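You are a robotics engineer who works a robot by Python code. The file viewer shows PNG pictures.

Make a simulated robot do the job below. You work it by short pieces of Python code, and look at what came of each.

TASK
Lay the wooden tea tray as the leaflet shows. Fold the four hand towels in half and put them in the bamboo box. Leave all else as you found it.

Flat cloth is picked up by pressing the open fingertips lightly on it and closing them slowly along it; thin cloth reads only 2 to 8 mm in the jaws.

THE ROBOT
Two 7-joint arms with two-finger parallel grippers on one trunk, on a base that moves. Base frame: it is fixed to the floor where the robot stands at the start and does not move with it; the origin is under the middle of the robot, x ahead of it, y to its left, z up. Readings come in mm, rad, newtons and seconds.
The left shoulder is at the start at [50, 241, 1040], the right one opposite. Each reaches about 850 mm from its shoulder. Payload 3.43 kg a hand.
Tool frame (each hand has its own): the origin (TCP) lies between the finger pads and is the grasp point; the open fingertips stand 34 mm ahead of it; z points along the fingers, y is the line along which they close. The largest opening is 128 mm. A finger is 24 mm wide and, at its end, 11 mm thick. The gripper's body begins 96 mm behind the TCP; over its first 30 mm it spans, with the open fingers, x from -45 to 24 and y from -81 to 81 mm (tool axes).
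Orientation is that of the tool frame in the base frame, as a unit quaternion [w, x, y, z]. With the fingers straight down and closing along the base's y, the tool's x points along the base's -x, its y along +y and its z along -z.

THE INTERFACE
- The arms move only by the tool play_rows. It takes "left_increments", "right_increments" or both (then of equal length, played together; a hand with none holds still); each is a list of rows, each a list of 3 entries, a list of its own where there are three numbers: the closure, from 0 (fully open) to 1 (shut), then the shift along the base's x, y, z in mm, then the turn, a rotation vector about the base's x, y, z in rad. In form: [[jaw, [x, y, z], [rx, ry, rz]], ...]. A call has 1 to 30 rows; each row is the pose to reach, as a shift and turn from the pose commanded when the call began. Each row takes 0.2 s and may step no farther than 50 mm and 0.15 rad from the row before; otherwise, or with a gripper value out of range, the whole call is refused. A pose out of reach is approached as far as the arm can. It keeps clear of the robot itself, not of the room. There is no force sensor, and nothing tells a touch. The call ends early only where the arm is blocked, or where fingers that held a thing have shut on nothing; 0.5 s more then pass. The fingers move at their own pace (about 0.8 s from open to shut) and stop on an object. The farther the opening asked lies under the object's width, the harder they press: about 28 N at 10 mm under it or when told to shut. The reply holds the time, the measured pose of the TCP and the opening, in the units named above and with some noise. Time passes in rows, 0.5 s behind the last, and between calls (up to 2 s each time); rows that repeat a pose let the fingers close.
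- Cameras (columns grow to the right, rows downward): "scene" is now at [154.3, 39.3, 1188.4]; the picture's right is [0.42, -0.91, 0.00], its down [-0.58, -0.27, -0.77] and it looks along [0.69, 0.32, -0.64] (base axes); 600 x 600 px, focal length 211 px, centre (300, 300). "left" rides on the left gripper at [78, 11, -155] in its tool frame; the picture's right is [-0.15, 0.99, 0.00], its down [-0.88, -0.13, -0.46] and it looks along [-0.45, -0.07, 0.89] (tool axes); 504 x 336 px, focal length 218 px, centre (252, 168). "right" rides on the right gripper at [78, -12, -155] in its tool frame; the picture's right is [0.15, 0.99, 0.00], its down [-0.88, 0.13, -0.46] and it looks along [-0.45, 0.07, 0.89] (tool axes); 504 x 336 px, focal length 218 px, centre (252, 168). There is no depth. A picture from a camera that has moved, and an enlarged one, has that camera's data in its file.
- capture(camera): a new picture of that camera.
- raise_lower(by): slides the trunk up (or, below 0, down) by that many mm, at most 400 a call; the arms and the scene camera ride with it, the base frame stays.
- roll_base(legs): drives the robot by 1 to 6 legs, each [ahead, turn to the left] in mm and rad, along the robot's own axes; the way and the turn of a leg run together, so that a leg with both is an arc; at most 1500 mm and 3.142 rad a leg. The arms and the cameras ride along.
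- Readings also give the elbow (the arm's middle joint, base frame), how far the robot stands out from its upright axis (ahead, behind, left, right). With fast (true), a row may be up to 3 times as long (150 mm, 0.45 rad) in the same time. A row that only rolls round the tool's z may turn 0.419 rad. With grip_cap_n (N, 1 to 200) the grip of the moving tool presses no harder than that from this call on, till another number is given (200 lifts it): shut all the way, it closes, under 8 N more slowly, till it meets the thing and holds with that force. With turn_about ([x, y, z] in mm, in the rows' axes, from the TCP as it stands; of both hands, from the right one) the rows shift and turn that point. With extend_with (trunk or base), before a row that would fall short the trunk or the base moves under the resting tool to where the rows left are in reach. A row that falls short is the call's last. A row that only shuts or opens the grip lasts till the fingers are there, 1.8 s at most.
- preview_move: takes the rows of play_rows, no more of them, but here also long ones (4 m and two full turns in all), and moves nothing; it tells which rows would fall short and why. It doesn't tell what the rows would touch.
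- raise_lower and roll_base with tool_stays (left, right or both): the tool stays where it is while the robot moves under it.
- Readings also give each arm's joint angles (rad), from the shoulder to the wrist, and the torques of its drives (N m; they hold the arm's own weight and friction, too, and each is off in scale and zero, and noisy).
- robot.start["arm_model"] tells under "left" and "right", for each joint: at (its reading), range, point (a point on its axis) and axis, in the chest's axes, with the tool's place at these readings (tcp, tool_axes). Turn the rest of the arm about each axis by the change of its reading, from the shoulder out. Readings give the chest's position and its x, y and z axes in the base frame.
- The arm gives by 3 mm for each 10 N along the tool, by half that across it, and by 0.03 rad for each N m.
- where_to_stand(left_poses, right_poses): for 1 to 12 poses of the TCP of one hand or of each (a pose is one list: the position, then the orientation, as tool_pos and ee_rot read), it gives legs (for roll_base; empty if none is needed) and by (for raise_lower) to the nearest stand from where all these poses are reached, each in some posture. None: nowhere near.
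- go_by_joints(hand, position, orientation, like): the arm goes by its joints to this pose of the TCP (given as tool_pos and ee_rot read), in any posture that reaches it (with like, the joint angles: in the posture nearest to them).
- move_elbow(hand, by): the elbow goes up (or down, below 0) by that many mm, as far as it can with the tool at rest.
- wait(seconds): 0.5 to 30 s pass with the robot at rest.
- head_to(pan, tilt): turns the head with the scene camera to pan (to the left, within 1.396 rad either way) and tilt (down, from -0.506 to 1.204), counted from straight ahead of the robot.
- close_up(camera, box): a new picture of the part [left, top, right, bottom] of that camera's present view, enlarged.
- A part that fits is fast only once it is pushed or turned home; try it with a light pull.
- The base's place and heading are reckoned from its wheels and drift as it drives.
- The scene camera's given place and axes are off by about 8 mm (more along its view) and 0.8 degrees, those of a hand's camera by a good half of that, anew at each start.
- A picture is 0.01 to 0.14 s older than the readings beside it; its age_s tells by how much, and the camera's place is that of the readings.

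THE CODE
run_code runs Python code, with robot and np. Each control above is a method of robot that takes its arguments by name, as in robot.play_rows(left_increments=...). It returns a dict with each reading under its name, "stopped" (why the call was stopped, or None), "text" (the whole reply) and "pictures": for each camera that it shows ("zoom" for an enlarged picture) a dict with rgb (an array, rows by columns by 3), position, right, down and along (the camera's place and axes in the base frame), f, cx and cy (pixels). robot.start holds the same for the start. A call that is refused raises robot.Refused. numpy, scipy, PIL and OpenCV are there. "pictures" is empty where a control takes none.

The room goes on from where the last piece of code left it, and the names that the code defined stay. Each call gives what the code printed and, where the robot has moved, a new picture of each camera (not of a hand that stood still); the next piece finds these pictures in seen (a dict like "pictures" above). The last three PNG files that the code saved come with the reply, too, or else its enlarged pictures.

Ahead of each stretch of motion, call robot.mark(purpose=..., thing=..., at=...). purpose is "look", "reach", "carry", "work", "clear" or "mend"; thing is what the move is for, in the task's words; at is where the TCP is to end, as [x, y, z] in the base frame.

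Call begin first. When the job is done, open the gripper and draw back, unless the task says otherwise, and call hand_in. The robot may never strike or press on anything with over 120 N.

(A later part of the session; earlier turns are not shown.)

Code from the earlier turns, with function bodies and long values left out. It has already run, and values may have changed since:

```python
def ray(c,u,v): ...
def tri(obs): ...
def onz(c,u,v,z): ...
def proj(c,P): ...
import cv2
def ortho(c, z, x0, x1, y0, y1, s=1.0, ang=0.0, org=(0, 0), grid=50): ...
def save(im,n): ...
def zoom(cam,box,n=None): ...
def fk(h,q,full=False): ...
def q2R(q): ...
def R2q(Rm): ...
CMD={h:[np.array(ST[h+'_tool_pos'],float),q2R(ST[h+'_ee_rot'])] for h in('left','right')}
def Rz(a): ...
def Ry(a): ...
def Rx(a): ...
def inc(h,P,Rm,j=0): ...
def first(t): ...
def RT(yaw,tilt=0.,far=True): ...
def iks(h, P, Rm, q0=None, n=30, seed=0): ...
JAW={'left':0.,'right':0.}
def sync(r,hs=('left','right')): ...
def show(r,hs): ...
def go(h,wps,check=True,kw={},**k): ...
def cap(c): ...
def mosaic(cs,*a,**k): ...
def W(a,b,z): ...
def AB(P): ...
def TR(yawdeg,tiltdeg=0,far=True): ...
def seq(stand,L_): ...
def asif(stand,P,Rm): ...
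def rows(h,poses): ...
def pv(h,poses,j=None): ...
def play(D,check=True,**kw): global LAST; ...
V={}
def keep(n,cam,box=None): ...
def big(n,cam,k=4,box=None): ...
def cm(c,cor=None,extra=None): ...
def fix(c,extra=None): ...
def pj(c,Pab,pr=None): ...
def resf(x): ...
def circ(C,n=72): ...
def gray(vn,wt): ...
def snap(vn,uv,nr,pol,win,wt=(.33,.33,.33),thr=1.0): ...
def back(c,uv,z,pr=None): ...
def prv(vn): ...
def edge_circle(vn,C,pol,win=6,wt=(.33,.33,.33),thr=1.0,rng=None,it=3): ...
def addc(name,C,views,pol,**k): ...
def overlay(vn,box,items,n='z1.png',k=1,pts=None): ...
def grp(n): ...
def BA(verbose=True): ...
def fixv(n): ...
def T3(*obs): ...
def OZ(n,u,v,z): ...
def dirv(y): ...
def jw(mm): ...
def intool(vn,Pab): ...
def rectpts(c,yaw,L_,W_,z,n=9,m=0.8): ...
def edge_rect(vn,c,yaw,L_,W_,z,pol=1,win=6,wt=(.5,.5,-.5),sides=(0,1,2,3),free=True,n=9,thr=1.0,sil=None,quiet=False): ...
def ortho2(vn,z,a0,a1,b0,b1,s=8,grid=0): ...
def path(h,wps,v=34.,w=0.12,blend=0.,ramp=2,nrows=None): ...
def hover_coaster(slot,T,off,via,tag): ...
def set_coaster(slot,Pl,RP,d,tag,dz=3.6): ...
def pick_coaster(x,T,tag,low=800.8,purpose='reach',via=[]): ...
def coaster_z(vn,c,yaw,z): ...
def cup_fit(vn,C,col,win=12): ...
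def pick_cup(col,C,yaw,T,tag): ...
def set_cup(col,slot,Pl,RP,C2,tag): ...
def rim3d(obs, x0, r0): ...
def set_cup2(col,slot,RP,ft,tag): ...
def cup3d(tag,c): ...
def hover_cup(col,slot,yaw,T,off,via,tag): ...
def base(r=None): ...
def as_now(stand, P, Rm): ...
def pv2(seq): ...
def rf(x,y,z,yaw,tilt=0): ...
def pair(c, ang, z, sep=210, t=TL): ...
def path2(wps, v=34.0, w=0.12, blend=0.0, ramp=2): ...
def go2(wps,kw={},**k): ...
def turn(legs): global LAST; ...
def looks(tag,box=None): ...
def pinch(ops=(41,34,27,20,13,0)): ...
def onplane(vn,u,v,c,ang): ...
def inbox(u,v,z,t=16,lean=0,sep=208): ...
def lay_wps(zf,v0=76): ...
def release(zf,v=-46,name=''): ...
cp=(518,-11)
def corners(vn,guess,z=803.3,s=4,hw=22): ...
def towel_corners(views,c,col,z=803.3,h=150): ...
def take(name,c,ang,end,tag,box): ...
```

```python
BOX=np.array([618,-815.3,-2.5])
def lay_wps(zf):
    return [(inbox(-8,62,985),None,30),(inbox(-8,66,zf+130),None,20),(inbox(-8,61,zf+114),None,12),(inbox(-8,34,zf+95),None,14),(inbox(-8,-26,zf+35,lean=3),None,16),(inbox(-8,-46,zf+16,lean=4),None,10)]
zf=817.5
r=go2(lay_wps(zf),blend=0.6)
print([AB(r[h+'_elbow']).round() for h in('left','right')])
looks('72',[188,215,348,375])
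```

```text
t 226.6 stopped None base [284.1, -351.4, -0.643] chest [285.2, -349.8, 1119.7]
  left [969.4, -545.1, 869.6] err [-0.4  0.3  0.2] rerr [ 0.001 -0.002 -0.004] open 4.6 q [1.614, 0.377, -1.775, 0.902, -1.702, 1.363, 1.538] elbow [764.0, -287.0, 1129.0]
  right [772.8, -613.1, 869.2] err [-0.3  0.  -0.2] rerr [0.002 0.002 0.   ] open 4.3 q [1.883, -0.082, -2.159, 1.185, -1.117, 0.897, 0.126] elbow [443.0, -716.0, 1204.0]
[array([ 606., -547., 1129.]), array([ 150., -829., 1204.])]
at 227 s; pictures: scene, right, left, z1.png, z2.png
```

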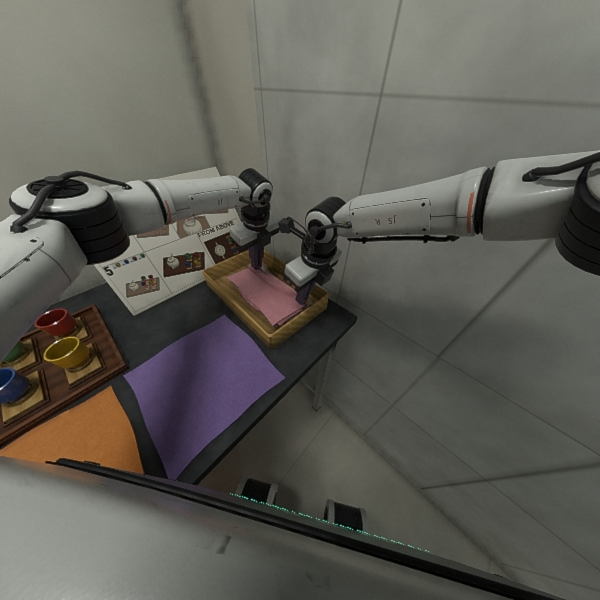

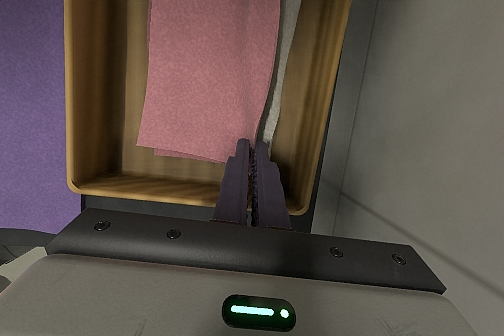

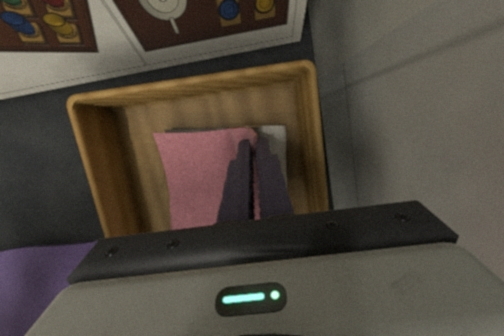

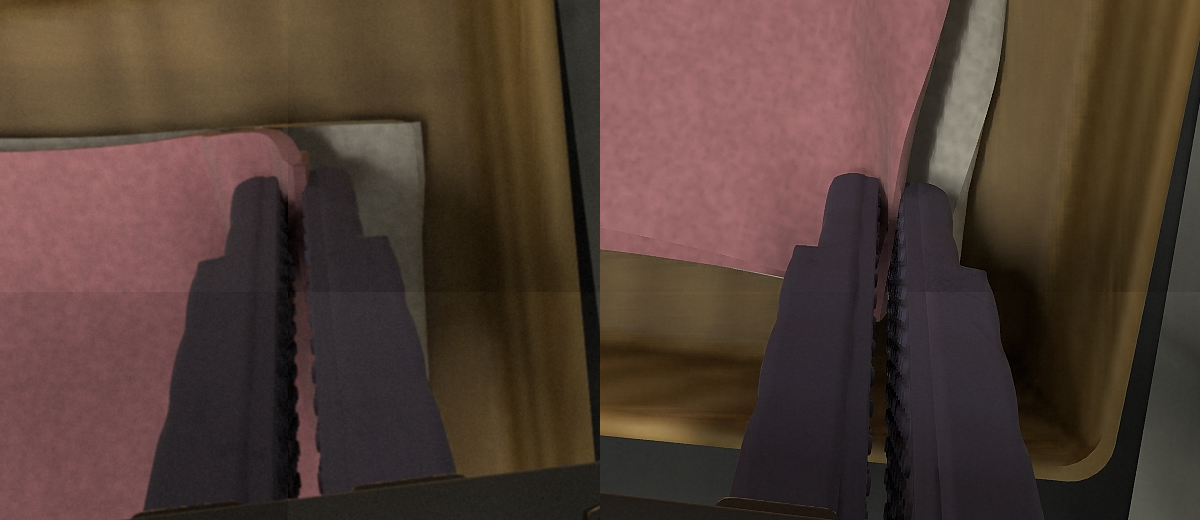

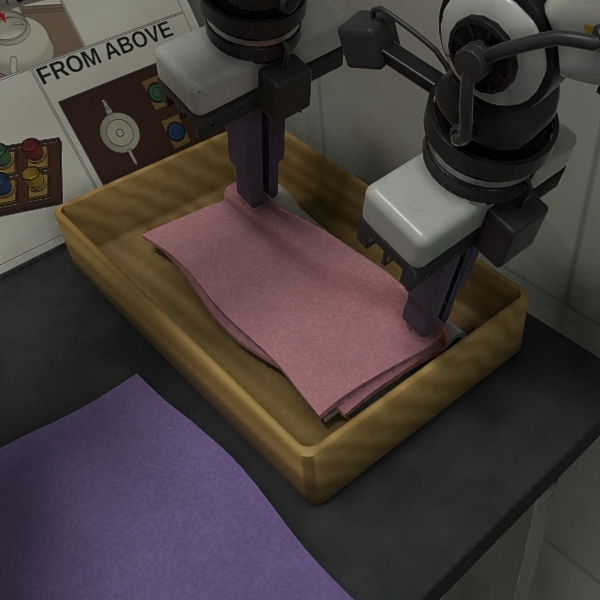

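```python
def release(zf,v=-46,name=''):
    robot.mark(purpose='clear',thing=name,at=list(inbox(-8,v,900)['left'][0]))
    p=inbox(-8,v,zf+19,lean=4)
    return play({h:[(p[h][0],p[h][1],jw(22))] for h in p})
release(zf,name='pink hand towel')
b=base();SP=(b[0],b[1],8);cp=(515,-286)
pw=pair(cp,88.6,950,212,8);pn={h:as_now(SP,*pw[h]) for h in pw}
r=go2([(inbox(-8,-48,890,lean=4),jw(24),20),(pn,jw(48))],v=40,blend=0.7)
save(keep('s73','scene',[188,215,348,375])['rgb'],'z2.png')
b=base();print([(AB(r[h+'_elbow']).round(),np.linalg.norm(AB(r[h+'_elbow'])[:2]-b[:2]).round()) for h in('left','right')])
```

```text
t 227.3 stopped None base [284.1, -351.4, -0.643] chest [285.3, -349.9, 1119.6]
  left [969.2, -545.4, 872.5] err [-0.6  0.   0.1] rerr [ 0.001 -0.002 -0.004] open 21.6 q [1.62, 0.377, -1.773, 0.904, -1.7, 1.37, 1.538] elbow [764.0, -287.0, 1130.0]
  right [772.7, -613.4, 872.3] err [-0.4 -0.3 -0.1] rerr [0.002 0.002 0.   ] open 22.4 q [1.888, -0.08, -2.155, 1.185, -1.114, 0.902, 0.124] elbow [443.0, -717.0, 1205.0]
t 230.2 stopped None base [284.1, -351.4, -0.643] chest [285.4, -350.0, 1119.4]
  left [729.0, -446.0, 985.9] err [0.5 0.  0.6] rerr [-0.003 -0.004 -0.002] open 47.6 q [1.93, 0.717, -1.674, 1.934, -1.347, 1.719, 2.604] elbow [768.0, -174.0, 1204.0]
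  right [574.9, -593.0, 985.0] err [-0.5 -0.4 -0.3] rerr [-0.002 -0.006 -0.   ] open 48.4 q [2.264, 0.346, -2.0, 1.913, -0.976, 1.107, -0.084] elbow [316.0, -784.0, 1303.0]
[(array([ 651., -443., 1204.]), np.float64(515.0)), (array([   7., -845., 1303.]), np.float64(434.0))]
at 230 s; pictures: scene, right, left, z2.png
```

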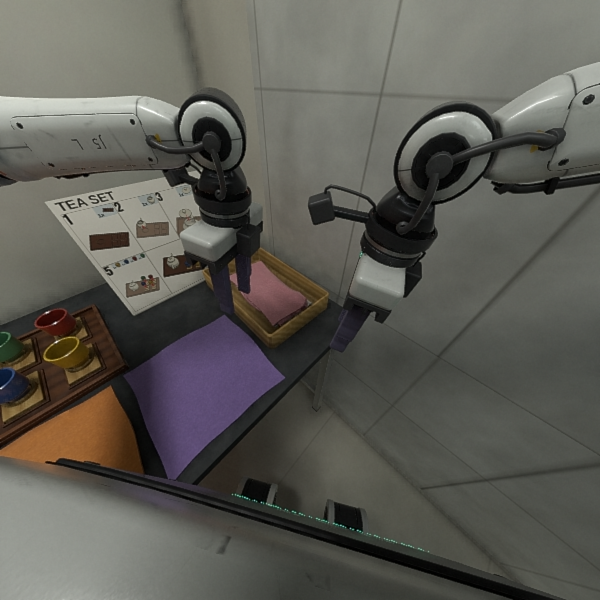

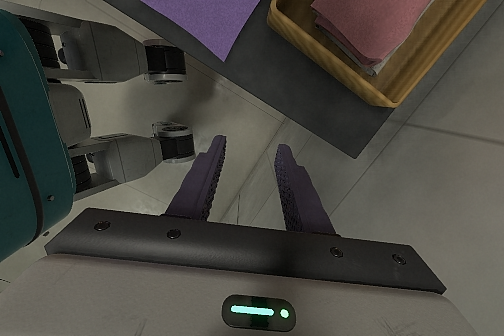

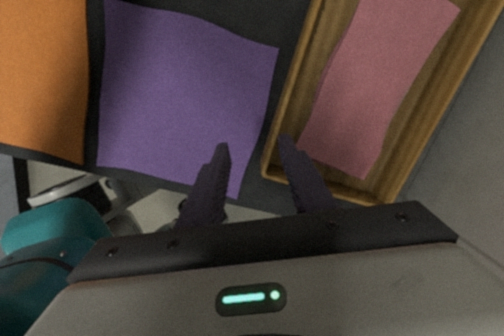

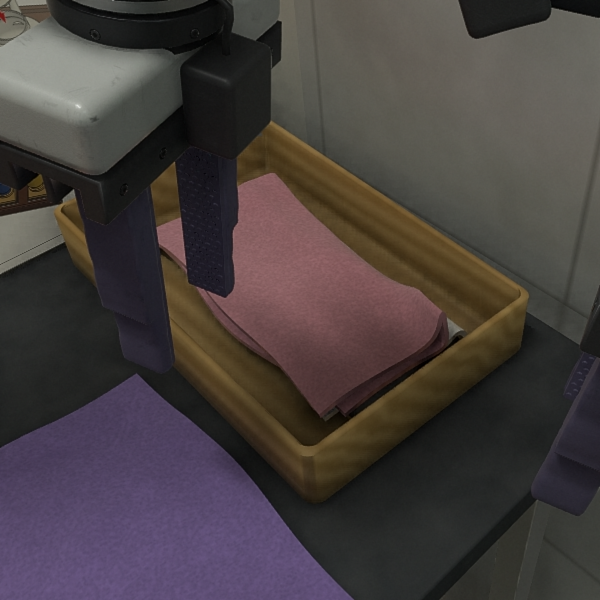

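```python
save(keep('s73b','scene',[262,275,322,335])['rgb'],'z2.png')
save(keep('r73b','right',[300,0,435,90])['rgb'],'z1.png')
big('L73','left',box=[252,0,504,252]);save(V['L73']['rgb'][0:850,1000:2000],'z3.png')
```

```text
at 230 s; pictures: z2.png, z1.png, z3.png
```

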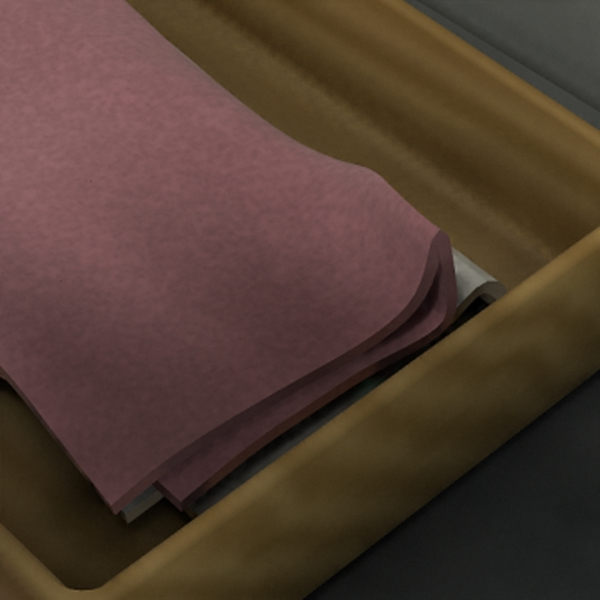

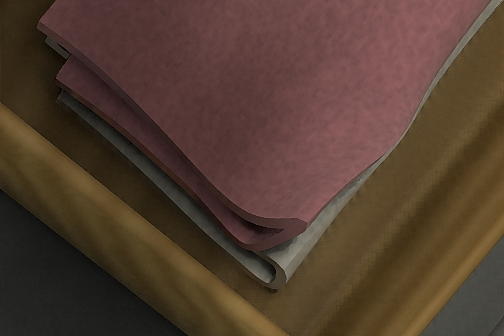

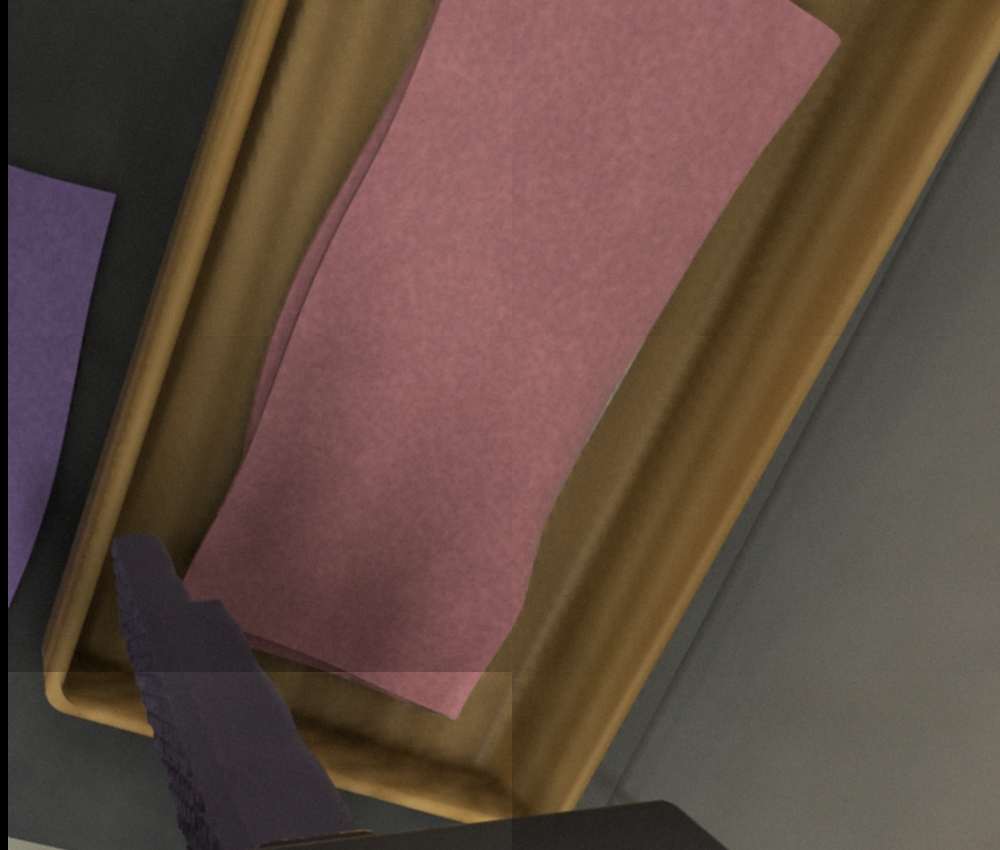

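```python
robot.mark(purpose='reach',thing='orange hand towel',at=list(pair(cp,90,802)['left'][0]))
r=turn([[0,np.radians(8-base()[2])]])
big('S74','scene',box=[150,150,450,450]);big('L74','left');big('R74','right')
tc=towel_corners(('S74','L74','R74'),(515,-284),'orange',h=140)
save(np.hstack([ortho2(v,803.3,360,690,-440,-130,1.25,50) for v in('S74','L74','R74')]),'z1.png')
```

```text
t 233.7 base [ 137.4 -429.     7.2] out [480.0, 280.0, 490.0, 390.0] open 47.6 48.4 [array([ 364.,   31., 1204.]), array([ 461., -721., 1303.])]
S74 FL FR NL NR [[641.5, -159.2], [638.2, -388.5], [389.5, -153.8], [386.8, -403.5]]
L74 FL FR NL NR [[641.5, -160.5], [641.5, -338.2], [389.2, -153.8], [428.5, -353.5]]
R74 FL FR NL NR [[642.8, -212.2], [638.8, -408.8], [395.8, -240.5], [387.5, -404.2]]
at 234 s; pictures: scene, right, left, z1.png
```

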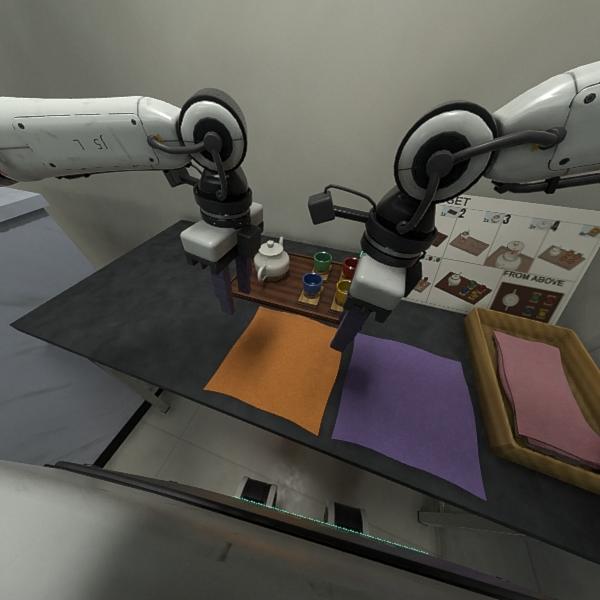

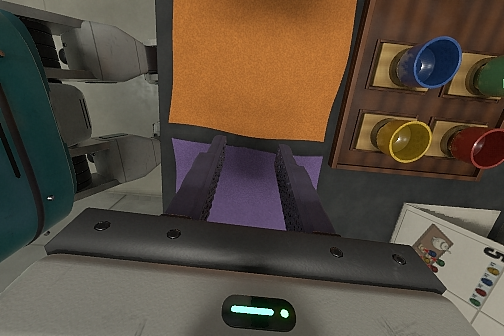

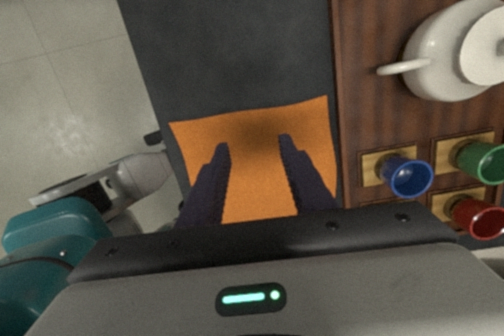

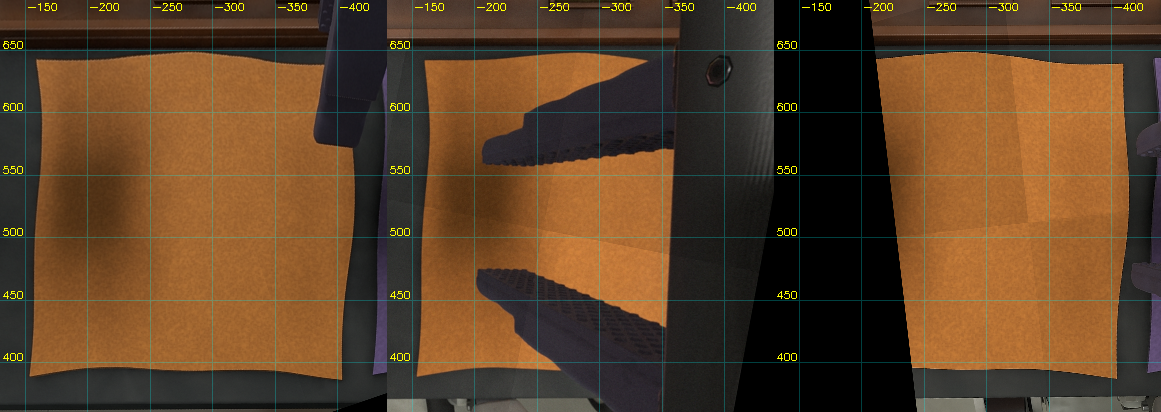

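```python
r=take('orange hand towel',(514.3,-285.5),88.6,pair((570,-292),76,987,208,13),'75',[190,215,390,415])
assert min(r['left_opening'],r['right_opening'])>2
```

```text
t 235.8 stopped None base [285.0, -348.9, 0.5] chest [285.0, -350.2, 1121.1]
  left [547.4, 19.9, 838.4] err [-0.1 -0.1  1.3] rerr [-0.001  0.002 -0.003] open 47.6 q [1.655, 0.796, -1.829, 2.0, -1.634, 1.428, 2.625] elbow [316.0, 179.0, 1135.0]
  right [620.3, -178.7, 838.5] err [-0.   0.4  1.4] rerr [-0.001 -0.001 -0.001] open 48.4 q [2.032, 0.136, -2.211, 1.881, -1.232, 0.86, 0.061] elbow [705.0, -425.0, 1248.0]
t 239.2 stopped None base [285.1, -348.9, 0.5] chest [285.2, -350.2, 1120.9]
  left [547.4, 19.5, 838.7] err [-0.1 -0.5  1.6] rerr [ 0.001 -0.005 -0.005] open 4.8 q [1.655, 0.799, -1.829, 2.009, -1.641, 1.424, 2.628] elbow [315.0, 179.0, 1135.0]
  right [620.1, -178.5, 838.6] err [-0.2  0.6  1.5] rerr [-0.001 -0.001 -0.004] open 4.5 q [2.032, 0.138, -2.21, 1.881, -1.23, 0.862, 0.061] elbow [705.0, -426.0, 1248.0]
t 242.3 stopped None base [285.0, -348.9, 0.5] chest [285.3, -349.9, 1119.7]
  left [624.9, 32.1, 1023.2] err [ 0.1 -0.5  0.4] rerr [ 0.003 -0.003 -0.   ] open 4.6 q [1.955, 0.527, -1.667, 1.628, -1.412, 1.801, 2.272] elbow [374.0, 131.0, 1222.0]
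  right [651.9, -173.6, 1022.8] err [ 0.  0. -0.] rerr [0.002 0.001 0.003] open 4.3 q [2.304, 0.393, -1.986, 1.843, -0.941, 1.112, 0.026] elbow [690.0, -520.0, 1310.0]
at 243 s; pictures: scene, right, left, z1.png, z2.png
```

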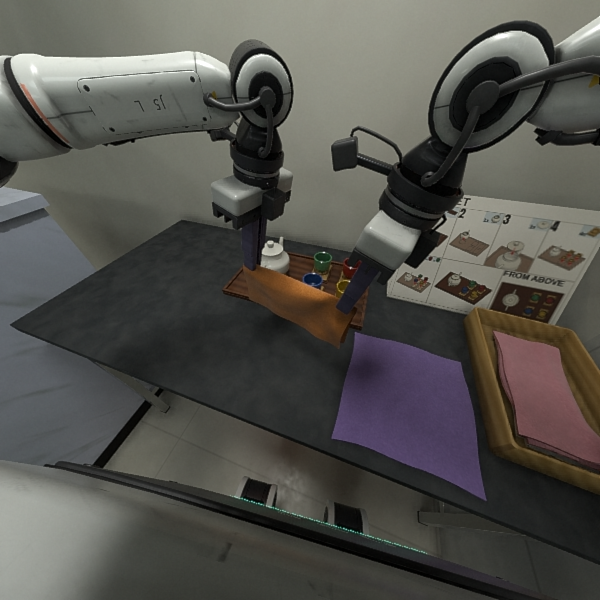

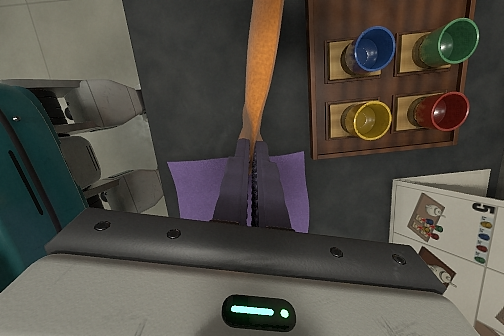

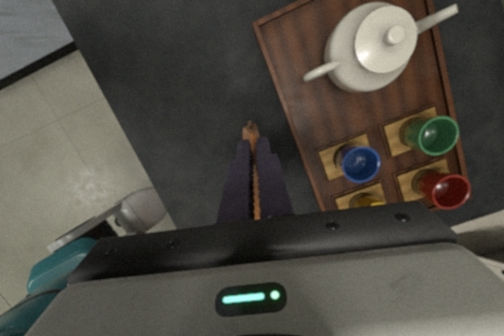

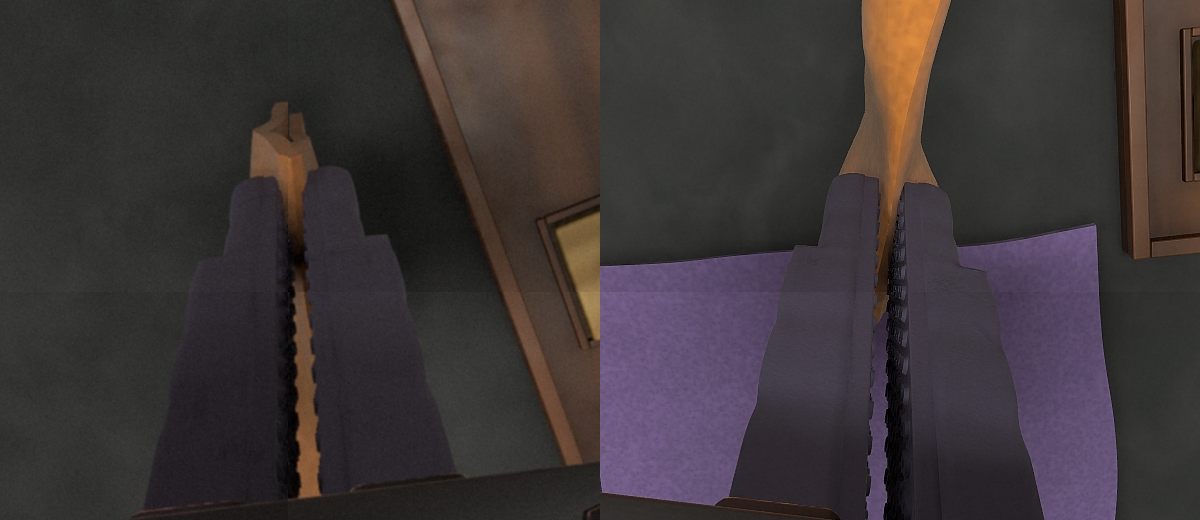

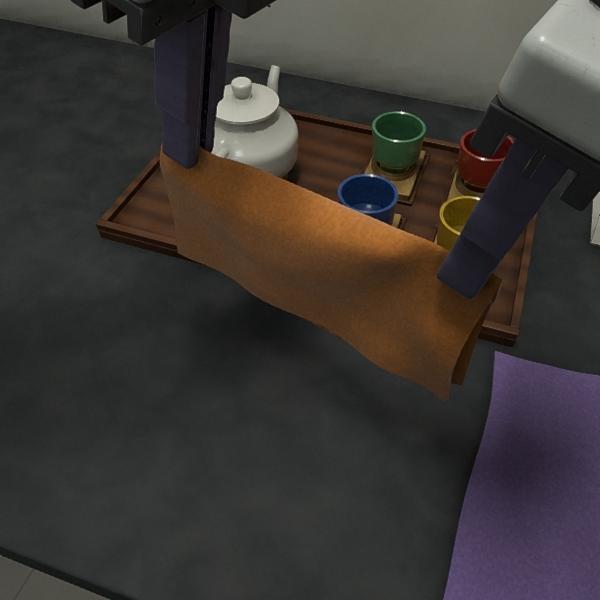

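```python
robot.mark(purpose='carry',thing='orange hand towel',at=list(inbox(-8,-50,843)['left'][0]))
r=turn([[0,np.radians(-57-base()[2])]])
big('L76','left');big('R76','right');keep('s76','scene',[188,215,348,375])
save(np.hstack([ortho2(v,857,430,820,-990,-660,1.6,50) for v in('L76','R76')]),'z1.png')
save(np.hstack([ortho2(v,825,450,780,-920,-720,2,50) for v in('L76','R76','s76')]),'z2.png')
```

```text
t 246.4 base [ 136.3 -428.8  -57.8] out [540.0, 280.0, 440.0, 410.0] open 4.6 4.3 [array([ 624., -487., 1222.]), array([  -6., -845., 1310.])]
at 247 s; pictures: scene, right, left, z1.png, z2.png
```

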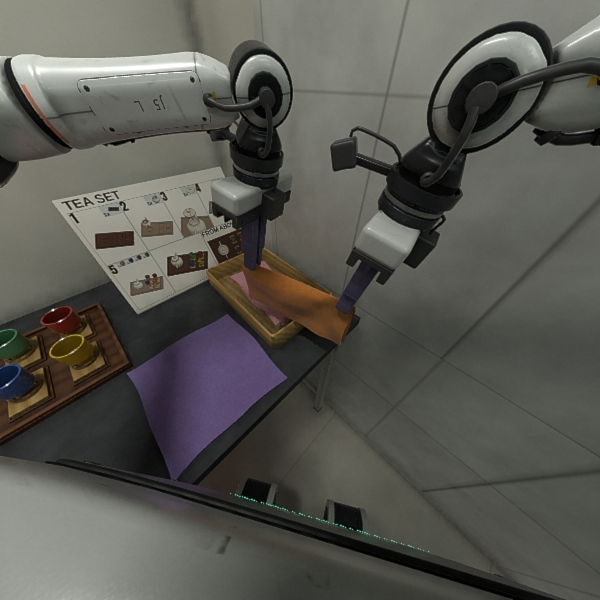

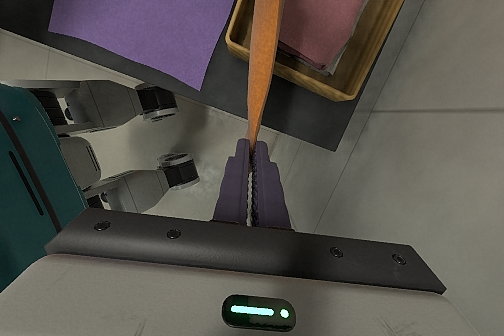

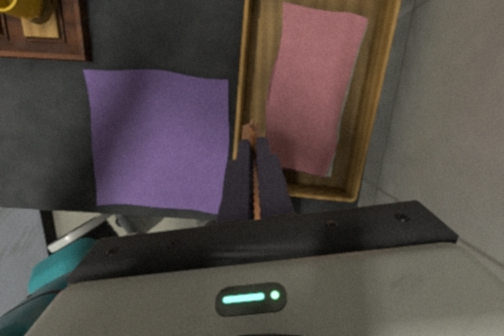

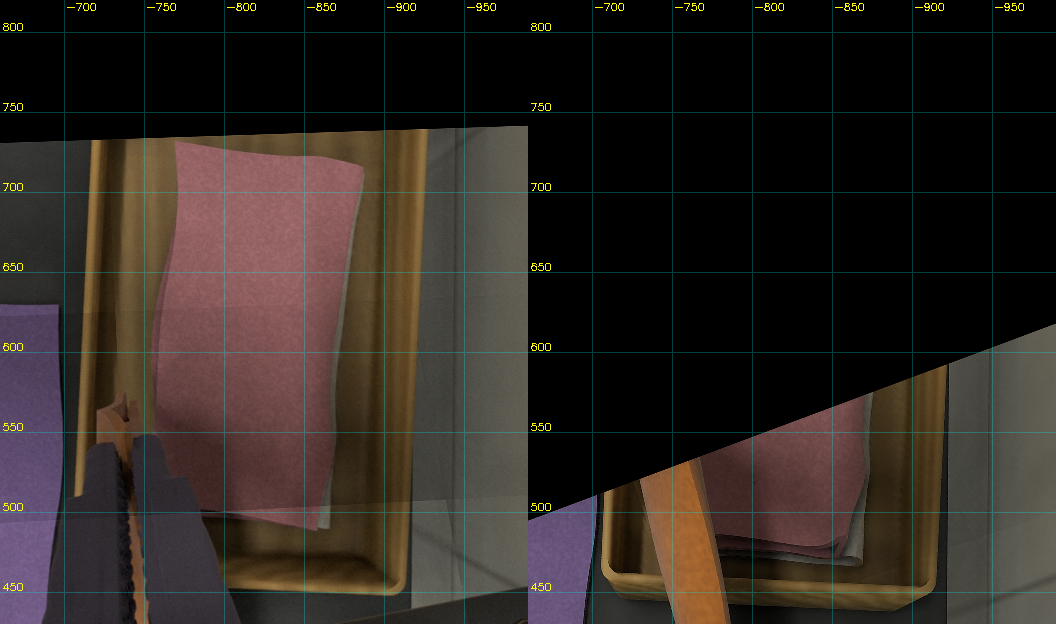

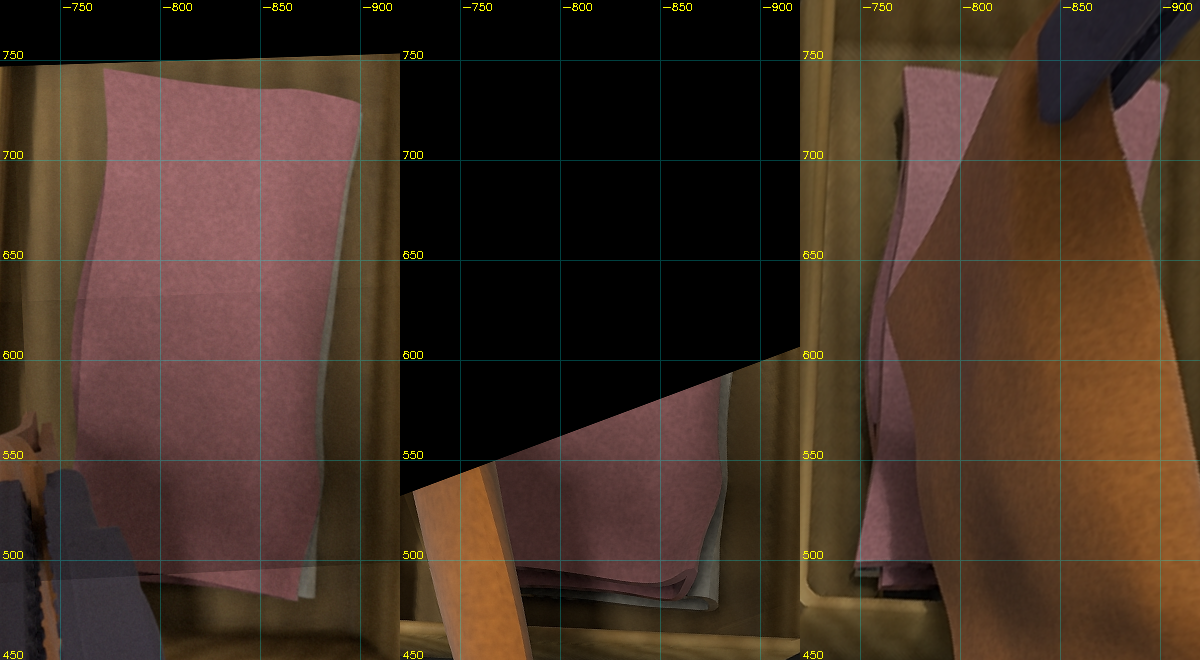

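```python
BOX=np.array([616.5,-817.5,-2.7])
def lay_wps(zf):
    return [(inbox(-8,60,985),None,30),(inbox(-8,64,zf+130),None,20),(inbox(-8,59,zf+114),None,12),(inbox(-8,32,zf+95),None,14),(inbox(-8,-24,zf+36,lean=2),None,16),(inbox(-8,-40,zf+19,lean=2),None,10),(inbox(-8,-50,zf+15,lean=2),None,8)]
zf=827.5
r=go2(lay_wps(zf),blend=0.6)
looks('77',[191,215,351,375])
```

```text
t 251.2 stopped None base [283.9, -349.1, -0.633] chest [285.3, -349.9, 1119.5]
  left [970.5, -553.3, 878.8] err [-0.3 -0.1  0.3] rerr [ 0.006 -0.001 -0.005] open 4.6 q [1.609, 0.279, -1.745, 0.754, -1.702, 1.419, 1.457] elbow [752.0, -310.0, 1128.0]
  right [773.7, -619.9, 878.6] err [-0.2  0.3  0.1] rerr [ 0.003  0.001 -0.004] open 4.3 q [1.892, -0.049, -2.154, 1.175, -1.065, 0.913, 0.084] elbow [441.0, -724.0, 1207.0]
at 251 s; pictures: scene, right, left, z1.png, z2.png
```

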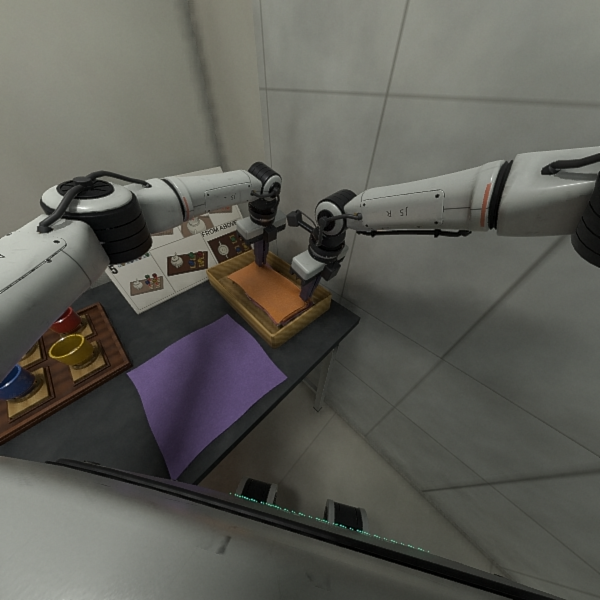

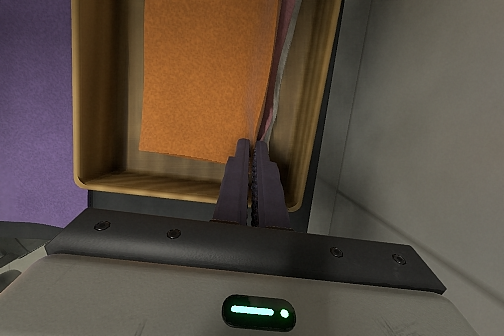

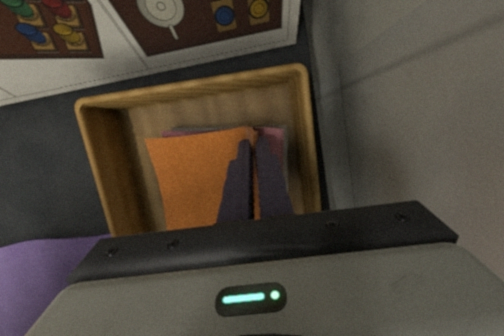

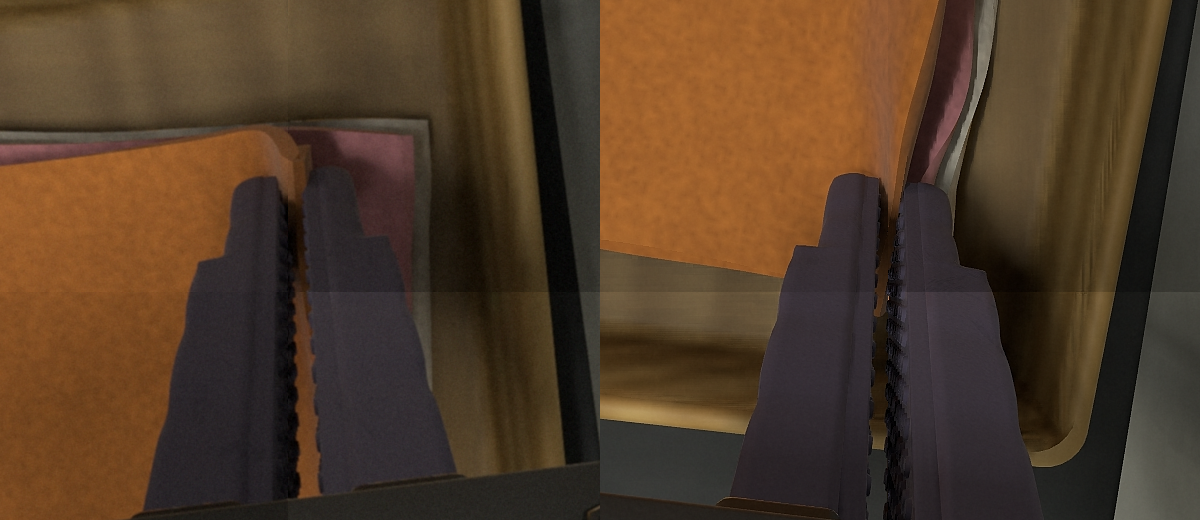

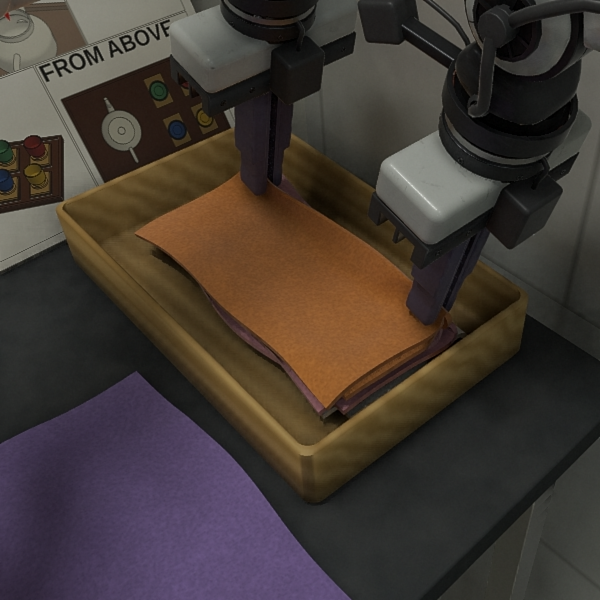

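```python
robot.mark(purpose='clear',thing='orange hand towel',at=list(inbox(-8,-55,900)['left'][0]))
p=inbox(-8,-50,zf+16,lean=2);play({h:[(p[h][0],p[h][1],jw(20))] for h in p})
b=base();SP=(b[0],b[1],-16);cp=(521,-558)
print(pv2([(b,inbox(-8,-55,900)),(SP,pair(cp,-1.4,950,212,8)),(SP,pair(cp,-1.4,835,212,4)),(SP,pair(cp,-1.4,802,212,4)),(SP,pair(cp,-1.4,935,212,9))]))
pw=pair(cp,-1.4,950,212,8);pn={h:as_now(SP,*pw[h]) for h in pw}
r=go2([(inbox(-8,-56,zf+26,lean=2),jw(20),10),(inbox(-8,-52,900,lean=3),jw(24),24)],blend=0.5)
save(keep('s78','scene',[191,215,351,375])['rgb'],'z2.png')
big('L78','left');big('R78','right')
save(np.hstack([ortho2(v,835,450,780,-920,-720,2,50) for v in('L78','R78','s78')]),'z1.png')
print({h:AB(pn[h][0]).round() for h in pn})
```

```text
t 252.1 stopped None base [283.9, -349.1, -0.633] chest [285.4, -349.9, 1119.5]
  left [970.5, -553.0, 879.9] err [-0.3  0.2  0.4] rerr [ 0.001  0.002 -0.004] open 19.7 q [1.611, 0.284, -1.744, 0.759, -1.7, 1.419, 1.459] elbow [753.0, -309.0, 1128.0]
  right [773.5, -619.9, 879.5] err [-0.4  0.3  0. ] rerr [ 0.003  0.001 -0.004] open 20.3 q [1.894, -0.047, -2.152, 1.176, -1.065, 0.915, 0.084] elbow [441.0, -724.0, 1207.0]
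every row is in reach
t 253.8 stopped None base [283.9, -349.1, -0.633] chest [285.4, -350.0, 1118.8]
  left [971.0, -555.0, 936.1] err [-0.3 -0.4  0.2] rerr [ 0.004  0.004 -0.004] open 23.7 q [1.7, 0.284, -1.716, 0.754, -1.674, 1.499, 1.431] elbow [751.0, -308.0, 1155.0]
  right [774.2, -622.0, 936.4] err [-0.2 -0.4  0.5] rerr [0.001 0.003 0.004] open 23.2 q [1.997, -0.04, -2.114, 1.166, -1.0, 1.009, 0.047] elbow [431.0, -719.0, 1237.0]
{'left': array([ 411., -851.,  985.]), 'right': array([ 256., -706.,  985.])}
at 254 s; pictures: scene, right, left, z2.png, z1.png
```

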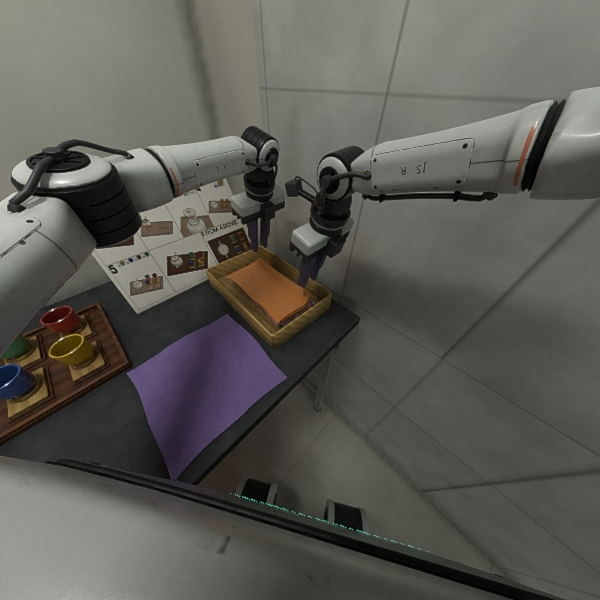

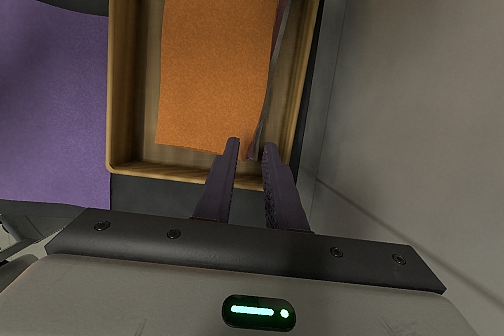

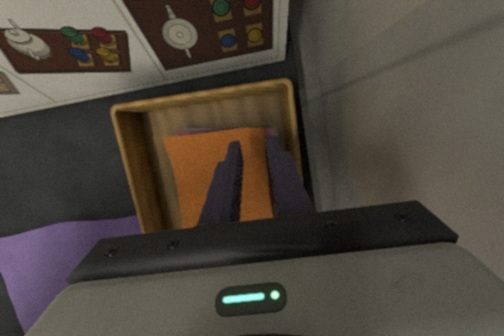

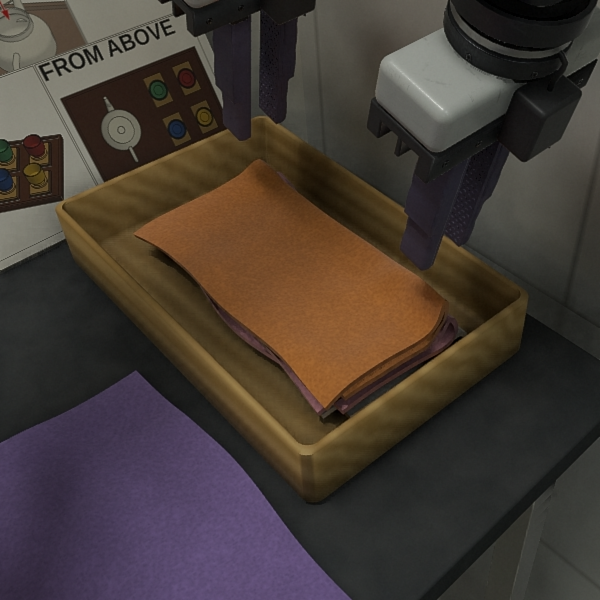

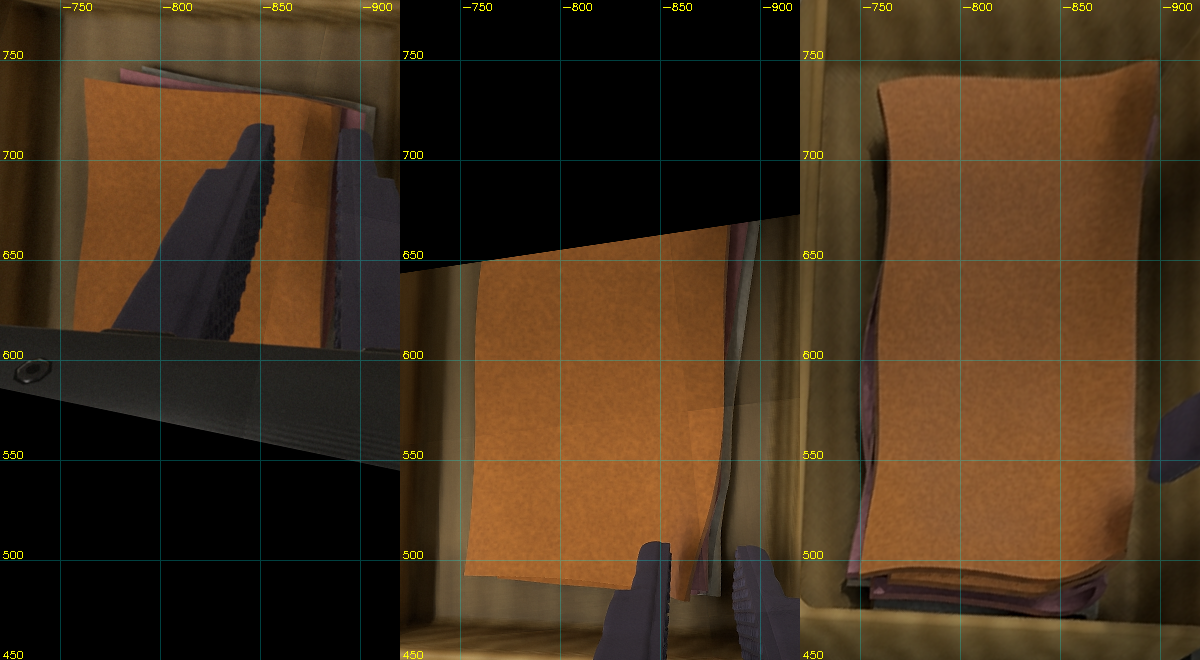

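```python
print(base(), CMD, JAW)
print(pn, SP, cp)
```

```text
[ 136.30537396 -428.82498182  -57.75414575] {'left': [array([ 971.29412716, -554.59629369,  935.94575516]), array([[ 0.90540822,  0.32159167,  0.27715474],
       [ 0.32321526, -0.94543098,  0.04113579],
       [ 0.2752596 ,  0.05233596, -0.95994432]])], 'right': [array([ 774.37461145, -621.57915964,  935.94575516]), array([[ 0.90540822,  0.32159167,  0.27715474],
       [ 0.32321526, -0.94543098,  0.04113579],
       [ 0.2752596 ,  0.05233596, -0.95994432]])]} {'left': 0.8125, 'right': 0.8125}
{'left': (array([ 694.13880699, -640.93221778,  985.33919155]), array([[ 9.20293212e-01, -3.69231479e-01,  1.29338776e-01],
       [-3.65638144e-01, -9.29337460e-01, -5.13870899e-02],
       [ 1.39173101e-01, -1.70437893e-17, -9.90268069e-01]])), 'right': (array([ 497.11926546, -562.65514418,  985.33919155]), array([[ 9.20293212e-01, -3.69231479e-01,  1.29338776e-01],
       [-3.65638144e-01, -9.29337460e-01, -5.13870899e-02],
       [ 1.39173101e-01, -1.70437893e-17, -9.90268069e-01]]))} (np.float64(136.3053739569668), np.float64(-428.8249818171178), -16) (521, -558)
at 254 s; pictures: none, as the robot has not moved
```

```python
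robot.mark(purpose='reach',thing='purple hand towel',at=list(pair(cp,-1.4,802.3,212,4)['left'][0]))
r=go2([(pn,jw(48))],v=40)
print(r['stopped'],[AB(r[h+'_elbow']).round() for h in('left','right')],r['stands out'])
el=[AB(r[h+'_elbow']) for h in('left','right')]
assert r['stopped'] is None and el[0][2]>900 and el[1][1]>-880
r=turn([[0,np.radians(-16-base()[2])]])
big('Spu','scene',box=[150,150,450,450]);big('Lpu','left');big('Rpu','right')
res=towel_corners(['Spu','Lpu','Rpu'],(517,-558),'purple',h=140)
save(np.hstack([ortho2(v,803.3,360,680,-720,-400,1.4,50) for v in('Spu','Lpu','Rpu')]),'z1.png')
```

```text
t 256.2 stopped None base [283.9, -349.1, -0.633] chest [285.4, -349.9, 1120.0]
  left [693.6, -641.0, 985.8] err [-0.5 -0.1  0.5] rerr [-0.001  0.003  0.001] open 47.7 q [1.819, 0.166, -1.592, 1.384, -1.471, 1.621, 1.47] elbow [729.0, -336.0, 1196.0]
  right [496.2, -563.3, 985.7] err [-0.9 -0.6  0.4] rerr [ 0.002 -0.001  0.003] open 48.3 q [2.644, 0.251, -2.129, 2.248, -0.859, 0.888, 1.225] elbow [272.0, -714.0, 1383.0]
None [array([ 555., -580., 1196.]), array([  -8., -764., 1383.])] [580.0, 280.0, 330.0, 370.0]
t 258.6 base [ 136.8 -428.9  -16. ] out [580.0, 280.0, 330.0, 370.0] open 47.7 48.3 [array([ 549., -265., 1195.]), array([ 250., -776., 1383.])]
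Spu FL FR NL NR [[644.2, -439.8], [647.8, -556.5], [391.5, -430.5], [387.2, -680.2]]
Lpu FL FR NL NR [[642.2, -437.5], [637.5, -686.5], [458.2, -469.2], [469.8, -684.5]]
Rpu FL FR NL NR [[571.8, -443.2], [604.2, -688.5], [391.5, -432.5], [386.5, -680.5]]
at 259 s; pictures: scene, right, left, z1.png
```

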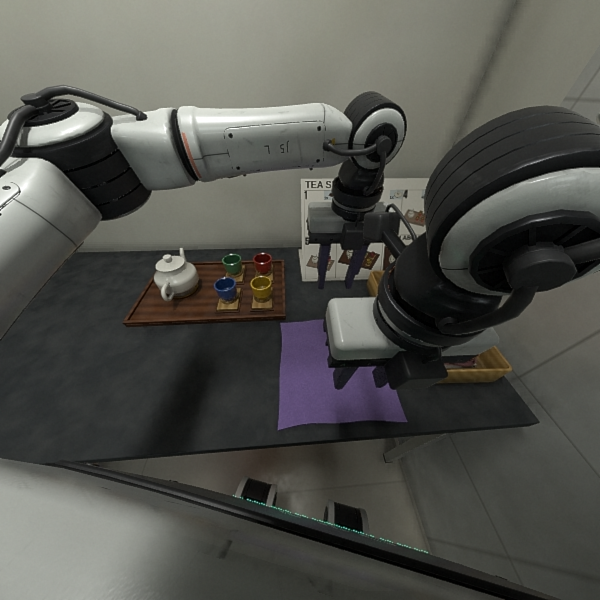

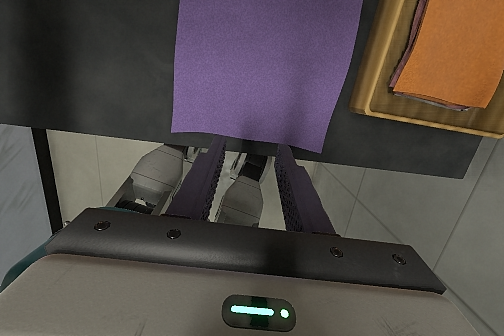

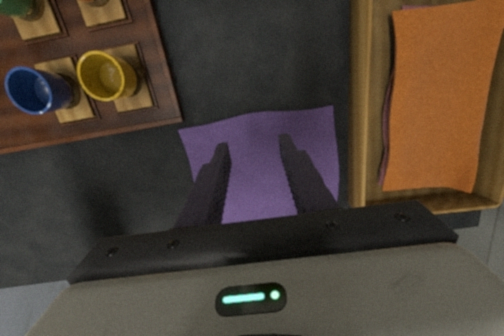

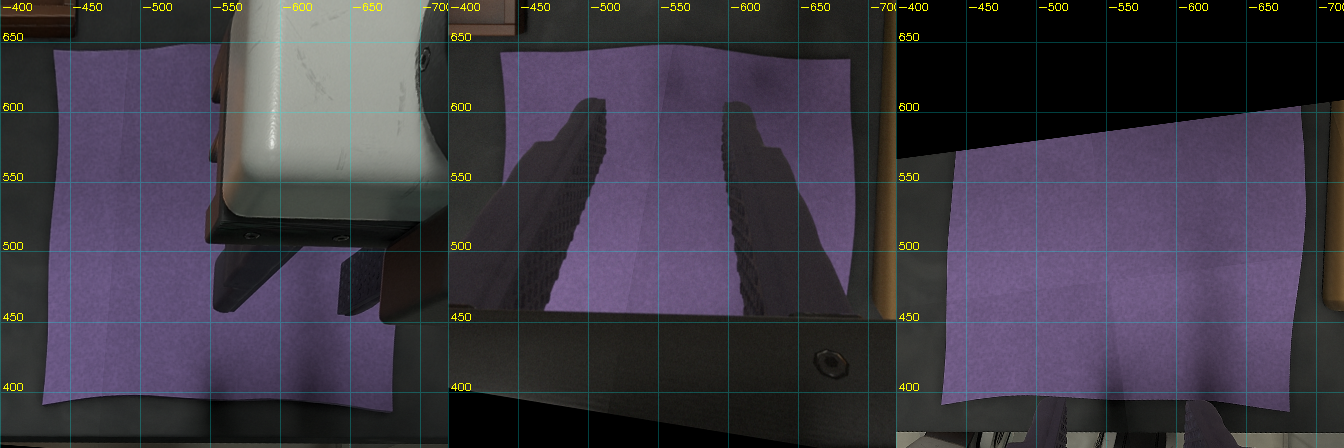

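```python
cp=(521.3,-559.2);ap=-1.3
endp=pair((545,-530),25,987,208,13)
S0=tuple(base());S1=(S0[0],S0[1],-57.5)
print(pv2([(S0,pair(cp,ap,835,212,4)),(S0,pair(cp,ap,802.3,212,4)),(S0,pair(cp,ap,935,209,9)),(S0,endp)]+[(S1,w[0]) for w in lay_wps(837.5)]))
```

```text
every row is in reach
at 259 s; pictures: scene
```

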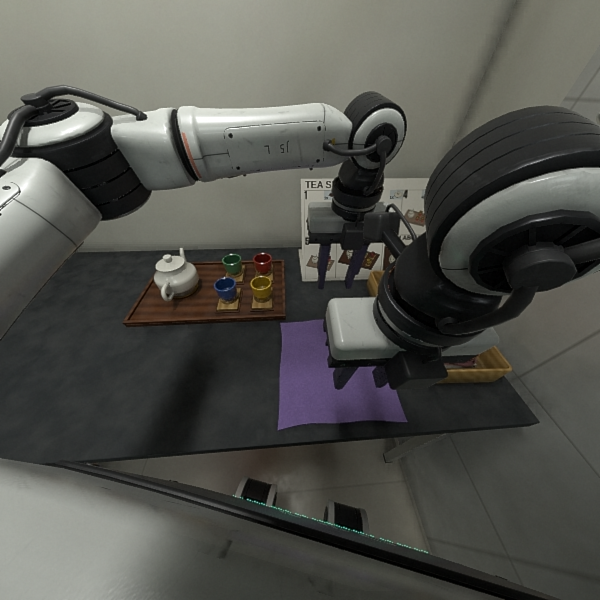

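```python
r=take('purple hand towel',cp,ap,endp,'pu1',[240,190,480,430])
```

```text
t 260.8 stopped None base [284.4, -349.0, 0.095] chest [284.8, -349.9, 1120.1]
  left [787.3, -292.8, 838.6] err [0.1 0.8 1.5] rerr [ 0.    -0.001 -0.002] open 47.7 q [1.571, 0.164, -1.723, 1.353, -1.609, 1.415, 1.45] elbow [617.0, -45.0, 1117.0]
  right [587.9, -366.8, 838.4] err [-0.3 -0.   1.3] rerr [ 0.001  0.003 -0.   ] open 48.3 q [2.384, -0.087, -2.417, 2.224, -1.183, 0.48, 1.468] elbow [576.0, -524.0, 1333.0]
t 265.2 stopped None base [284.4, -349.0, 0.095] chest [285.0, -350.0, 1120.0]
  left [787.3, -294.1, 838.4] err [ 0.1 -0.5  1.3] rerr [-0.     0.001 -0.002] open 4.3 q [1.571, 0.162, -1.721, 1.349, -1.609, 1.415, 1.45] elbow [617.0, -46.0, 1117.0]
  right [588.5, -366.7, 838.4] err [0.3 0.1 1.3] rerr [ 0.    -0.003 -0.002] open 4.3 q [2.391, -0.096, -2.419, 2.225, -1.19, 0.473, 1.482] elbow [573.0, -521.0, 1335.0]
t 268.3 stopped None base [284.4, -349.0, 0.095] chest [285.4, -350.0, 1119.9]
  left [767.8, -223.1, 1022.6] err [ 0.2  0.6 -0.2] rerr [-0.001  0.004  0.002] open 4.2 q [1.909, 0.319, -1.599, 1.532, -1.463, 1.742, 1.913] elbow [587.0, -0.0, 1219.0]
  right [624.6, -374.3, 1022.8] err [ 0.2  0.2 -0. ] rerr [-0.002  0.002 -0.003] open 4.2 q [2.562, 0.457, -2.07, 2.182, -0.944, 1.002, 0.689] elbow [533.0, -690.0, 1354.0]
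at 270 s; pictures: scene, right, left, z1.png, z2.png
```

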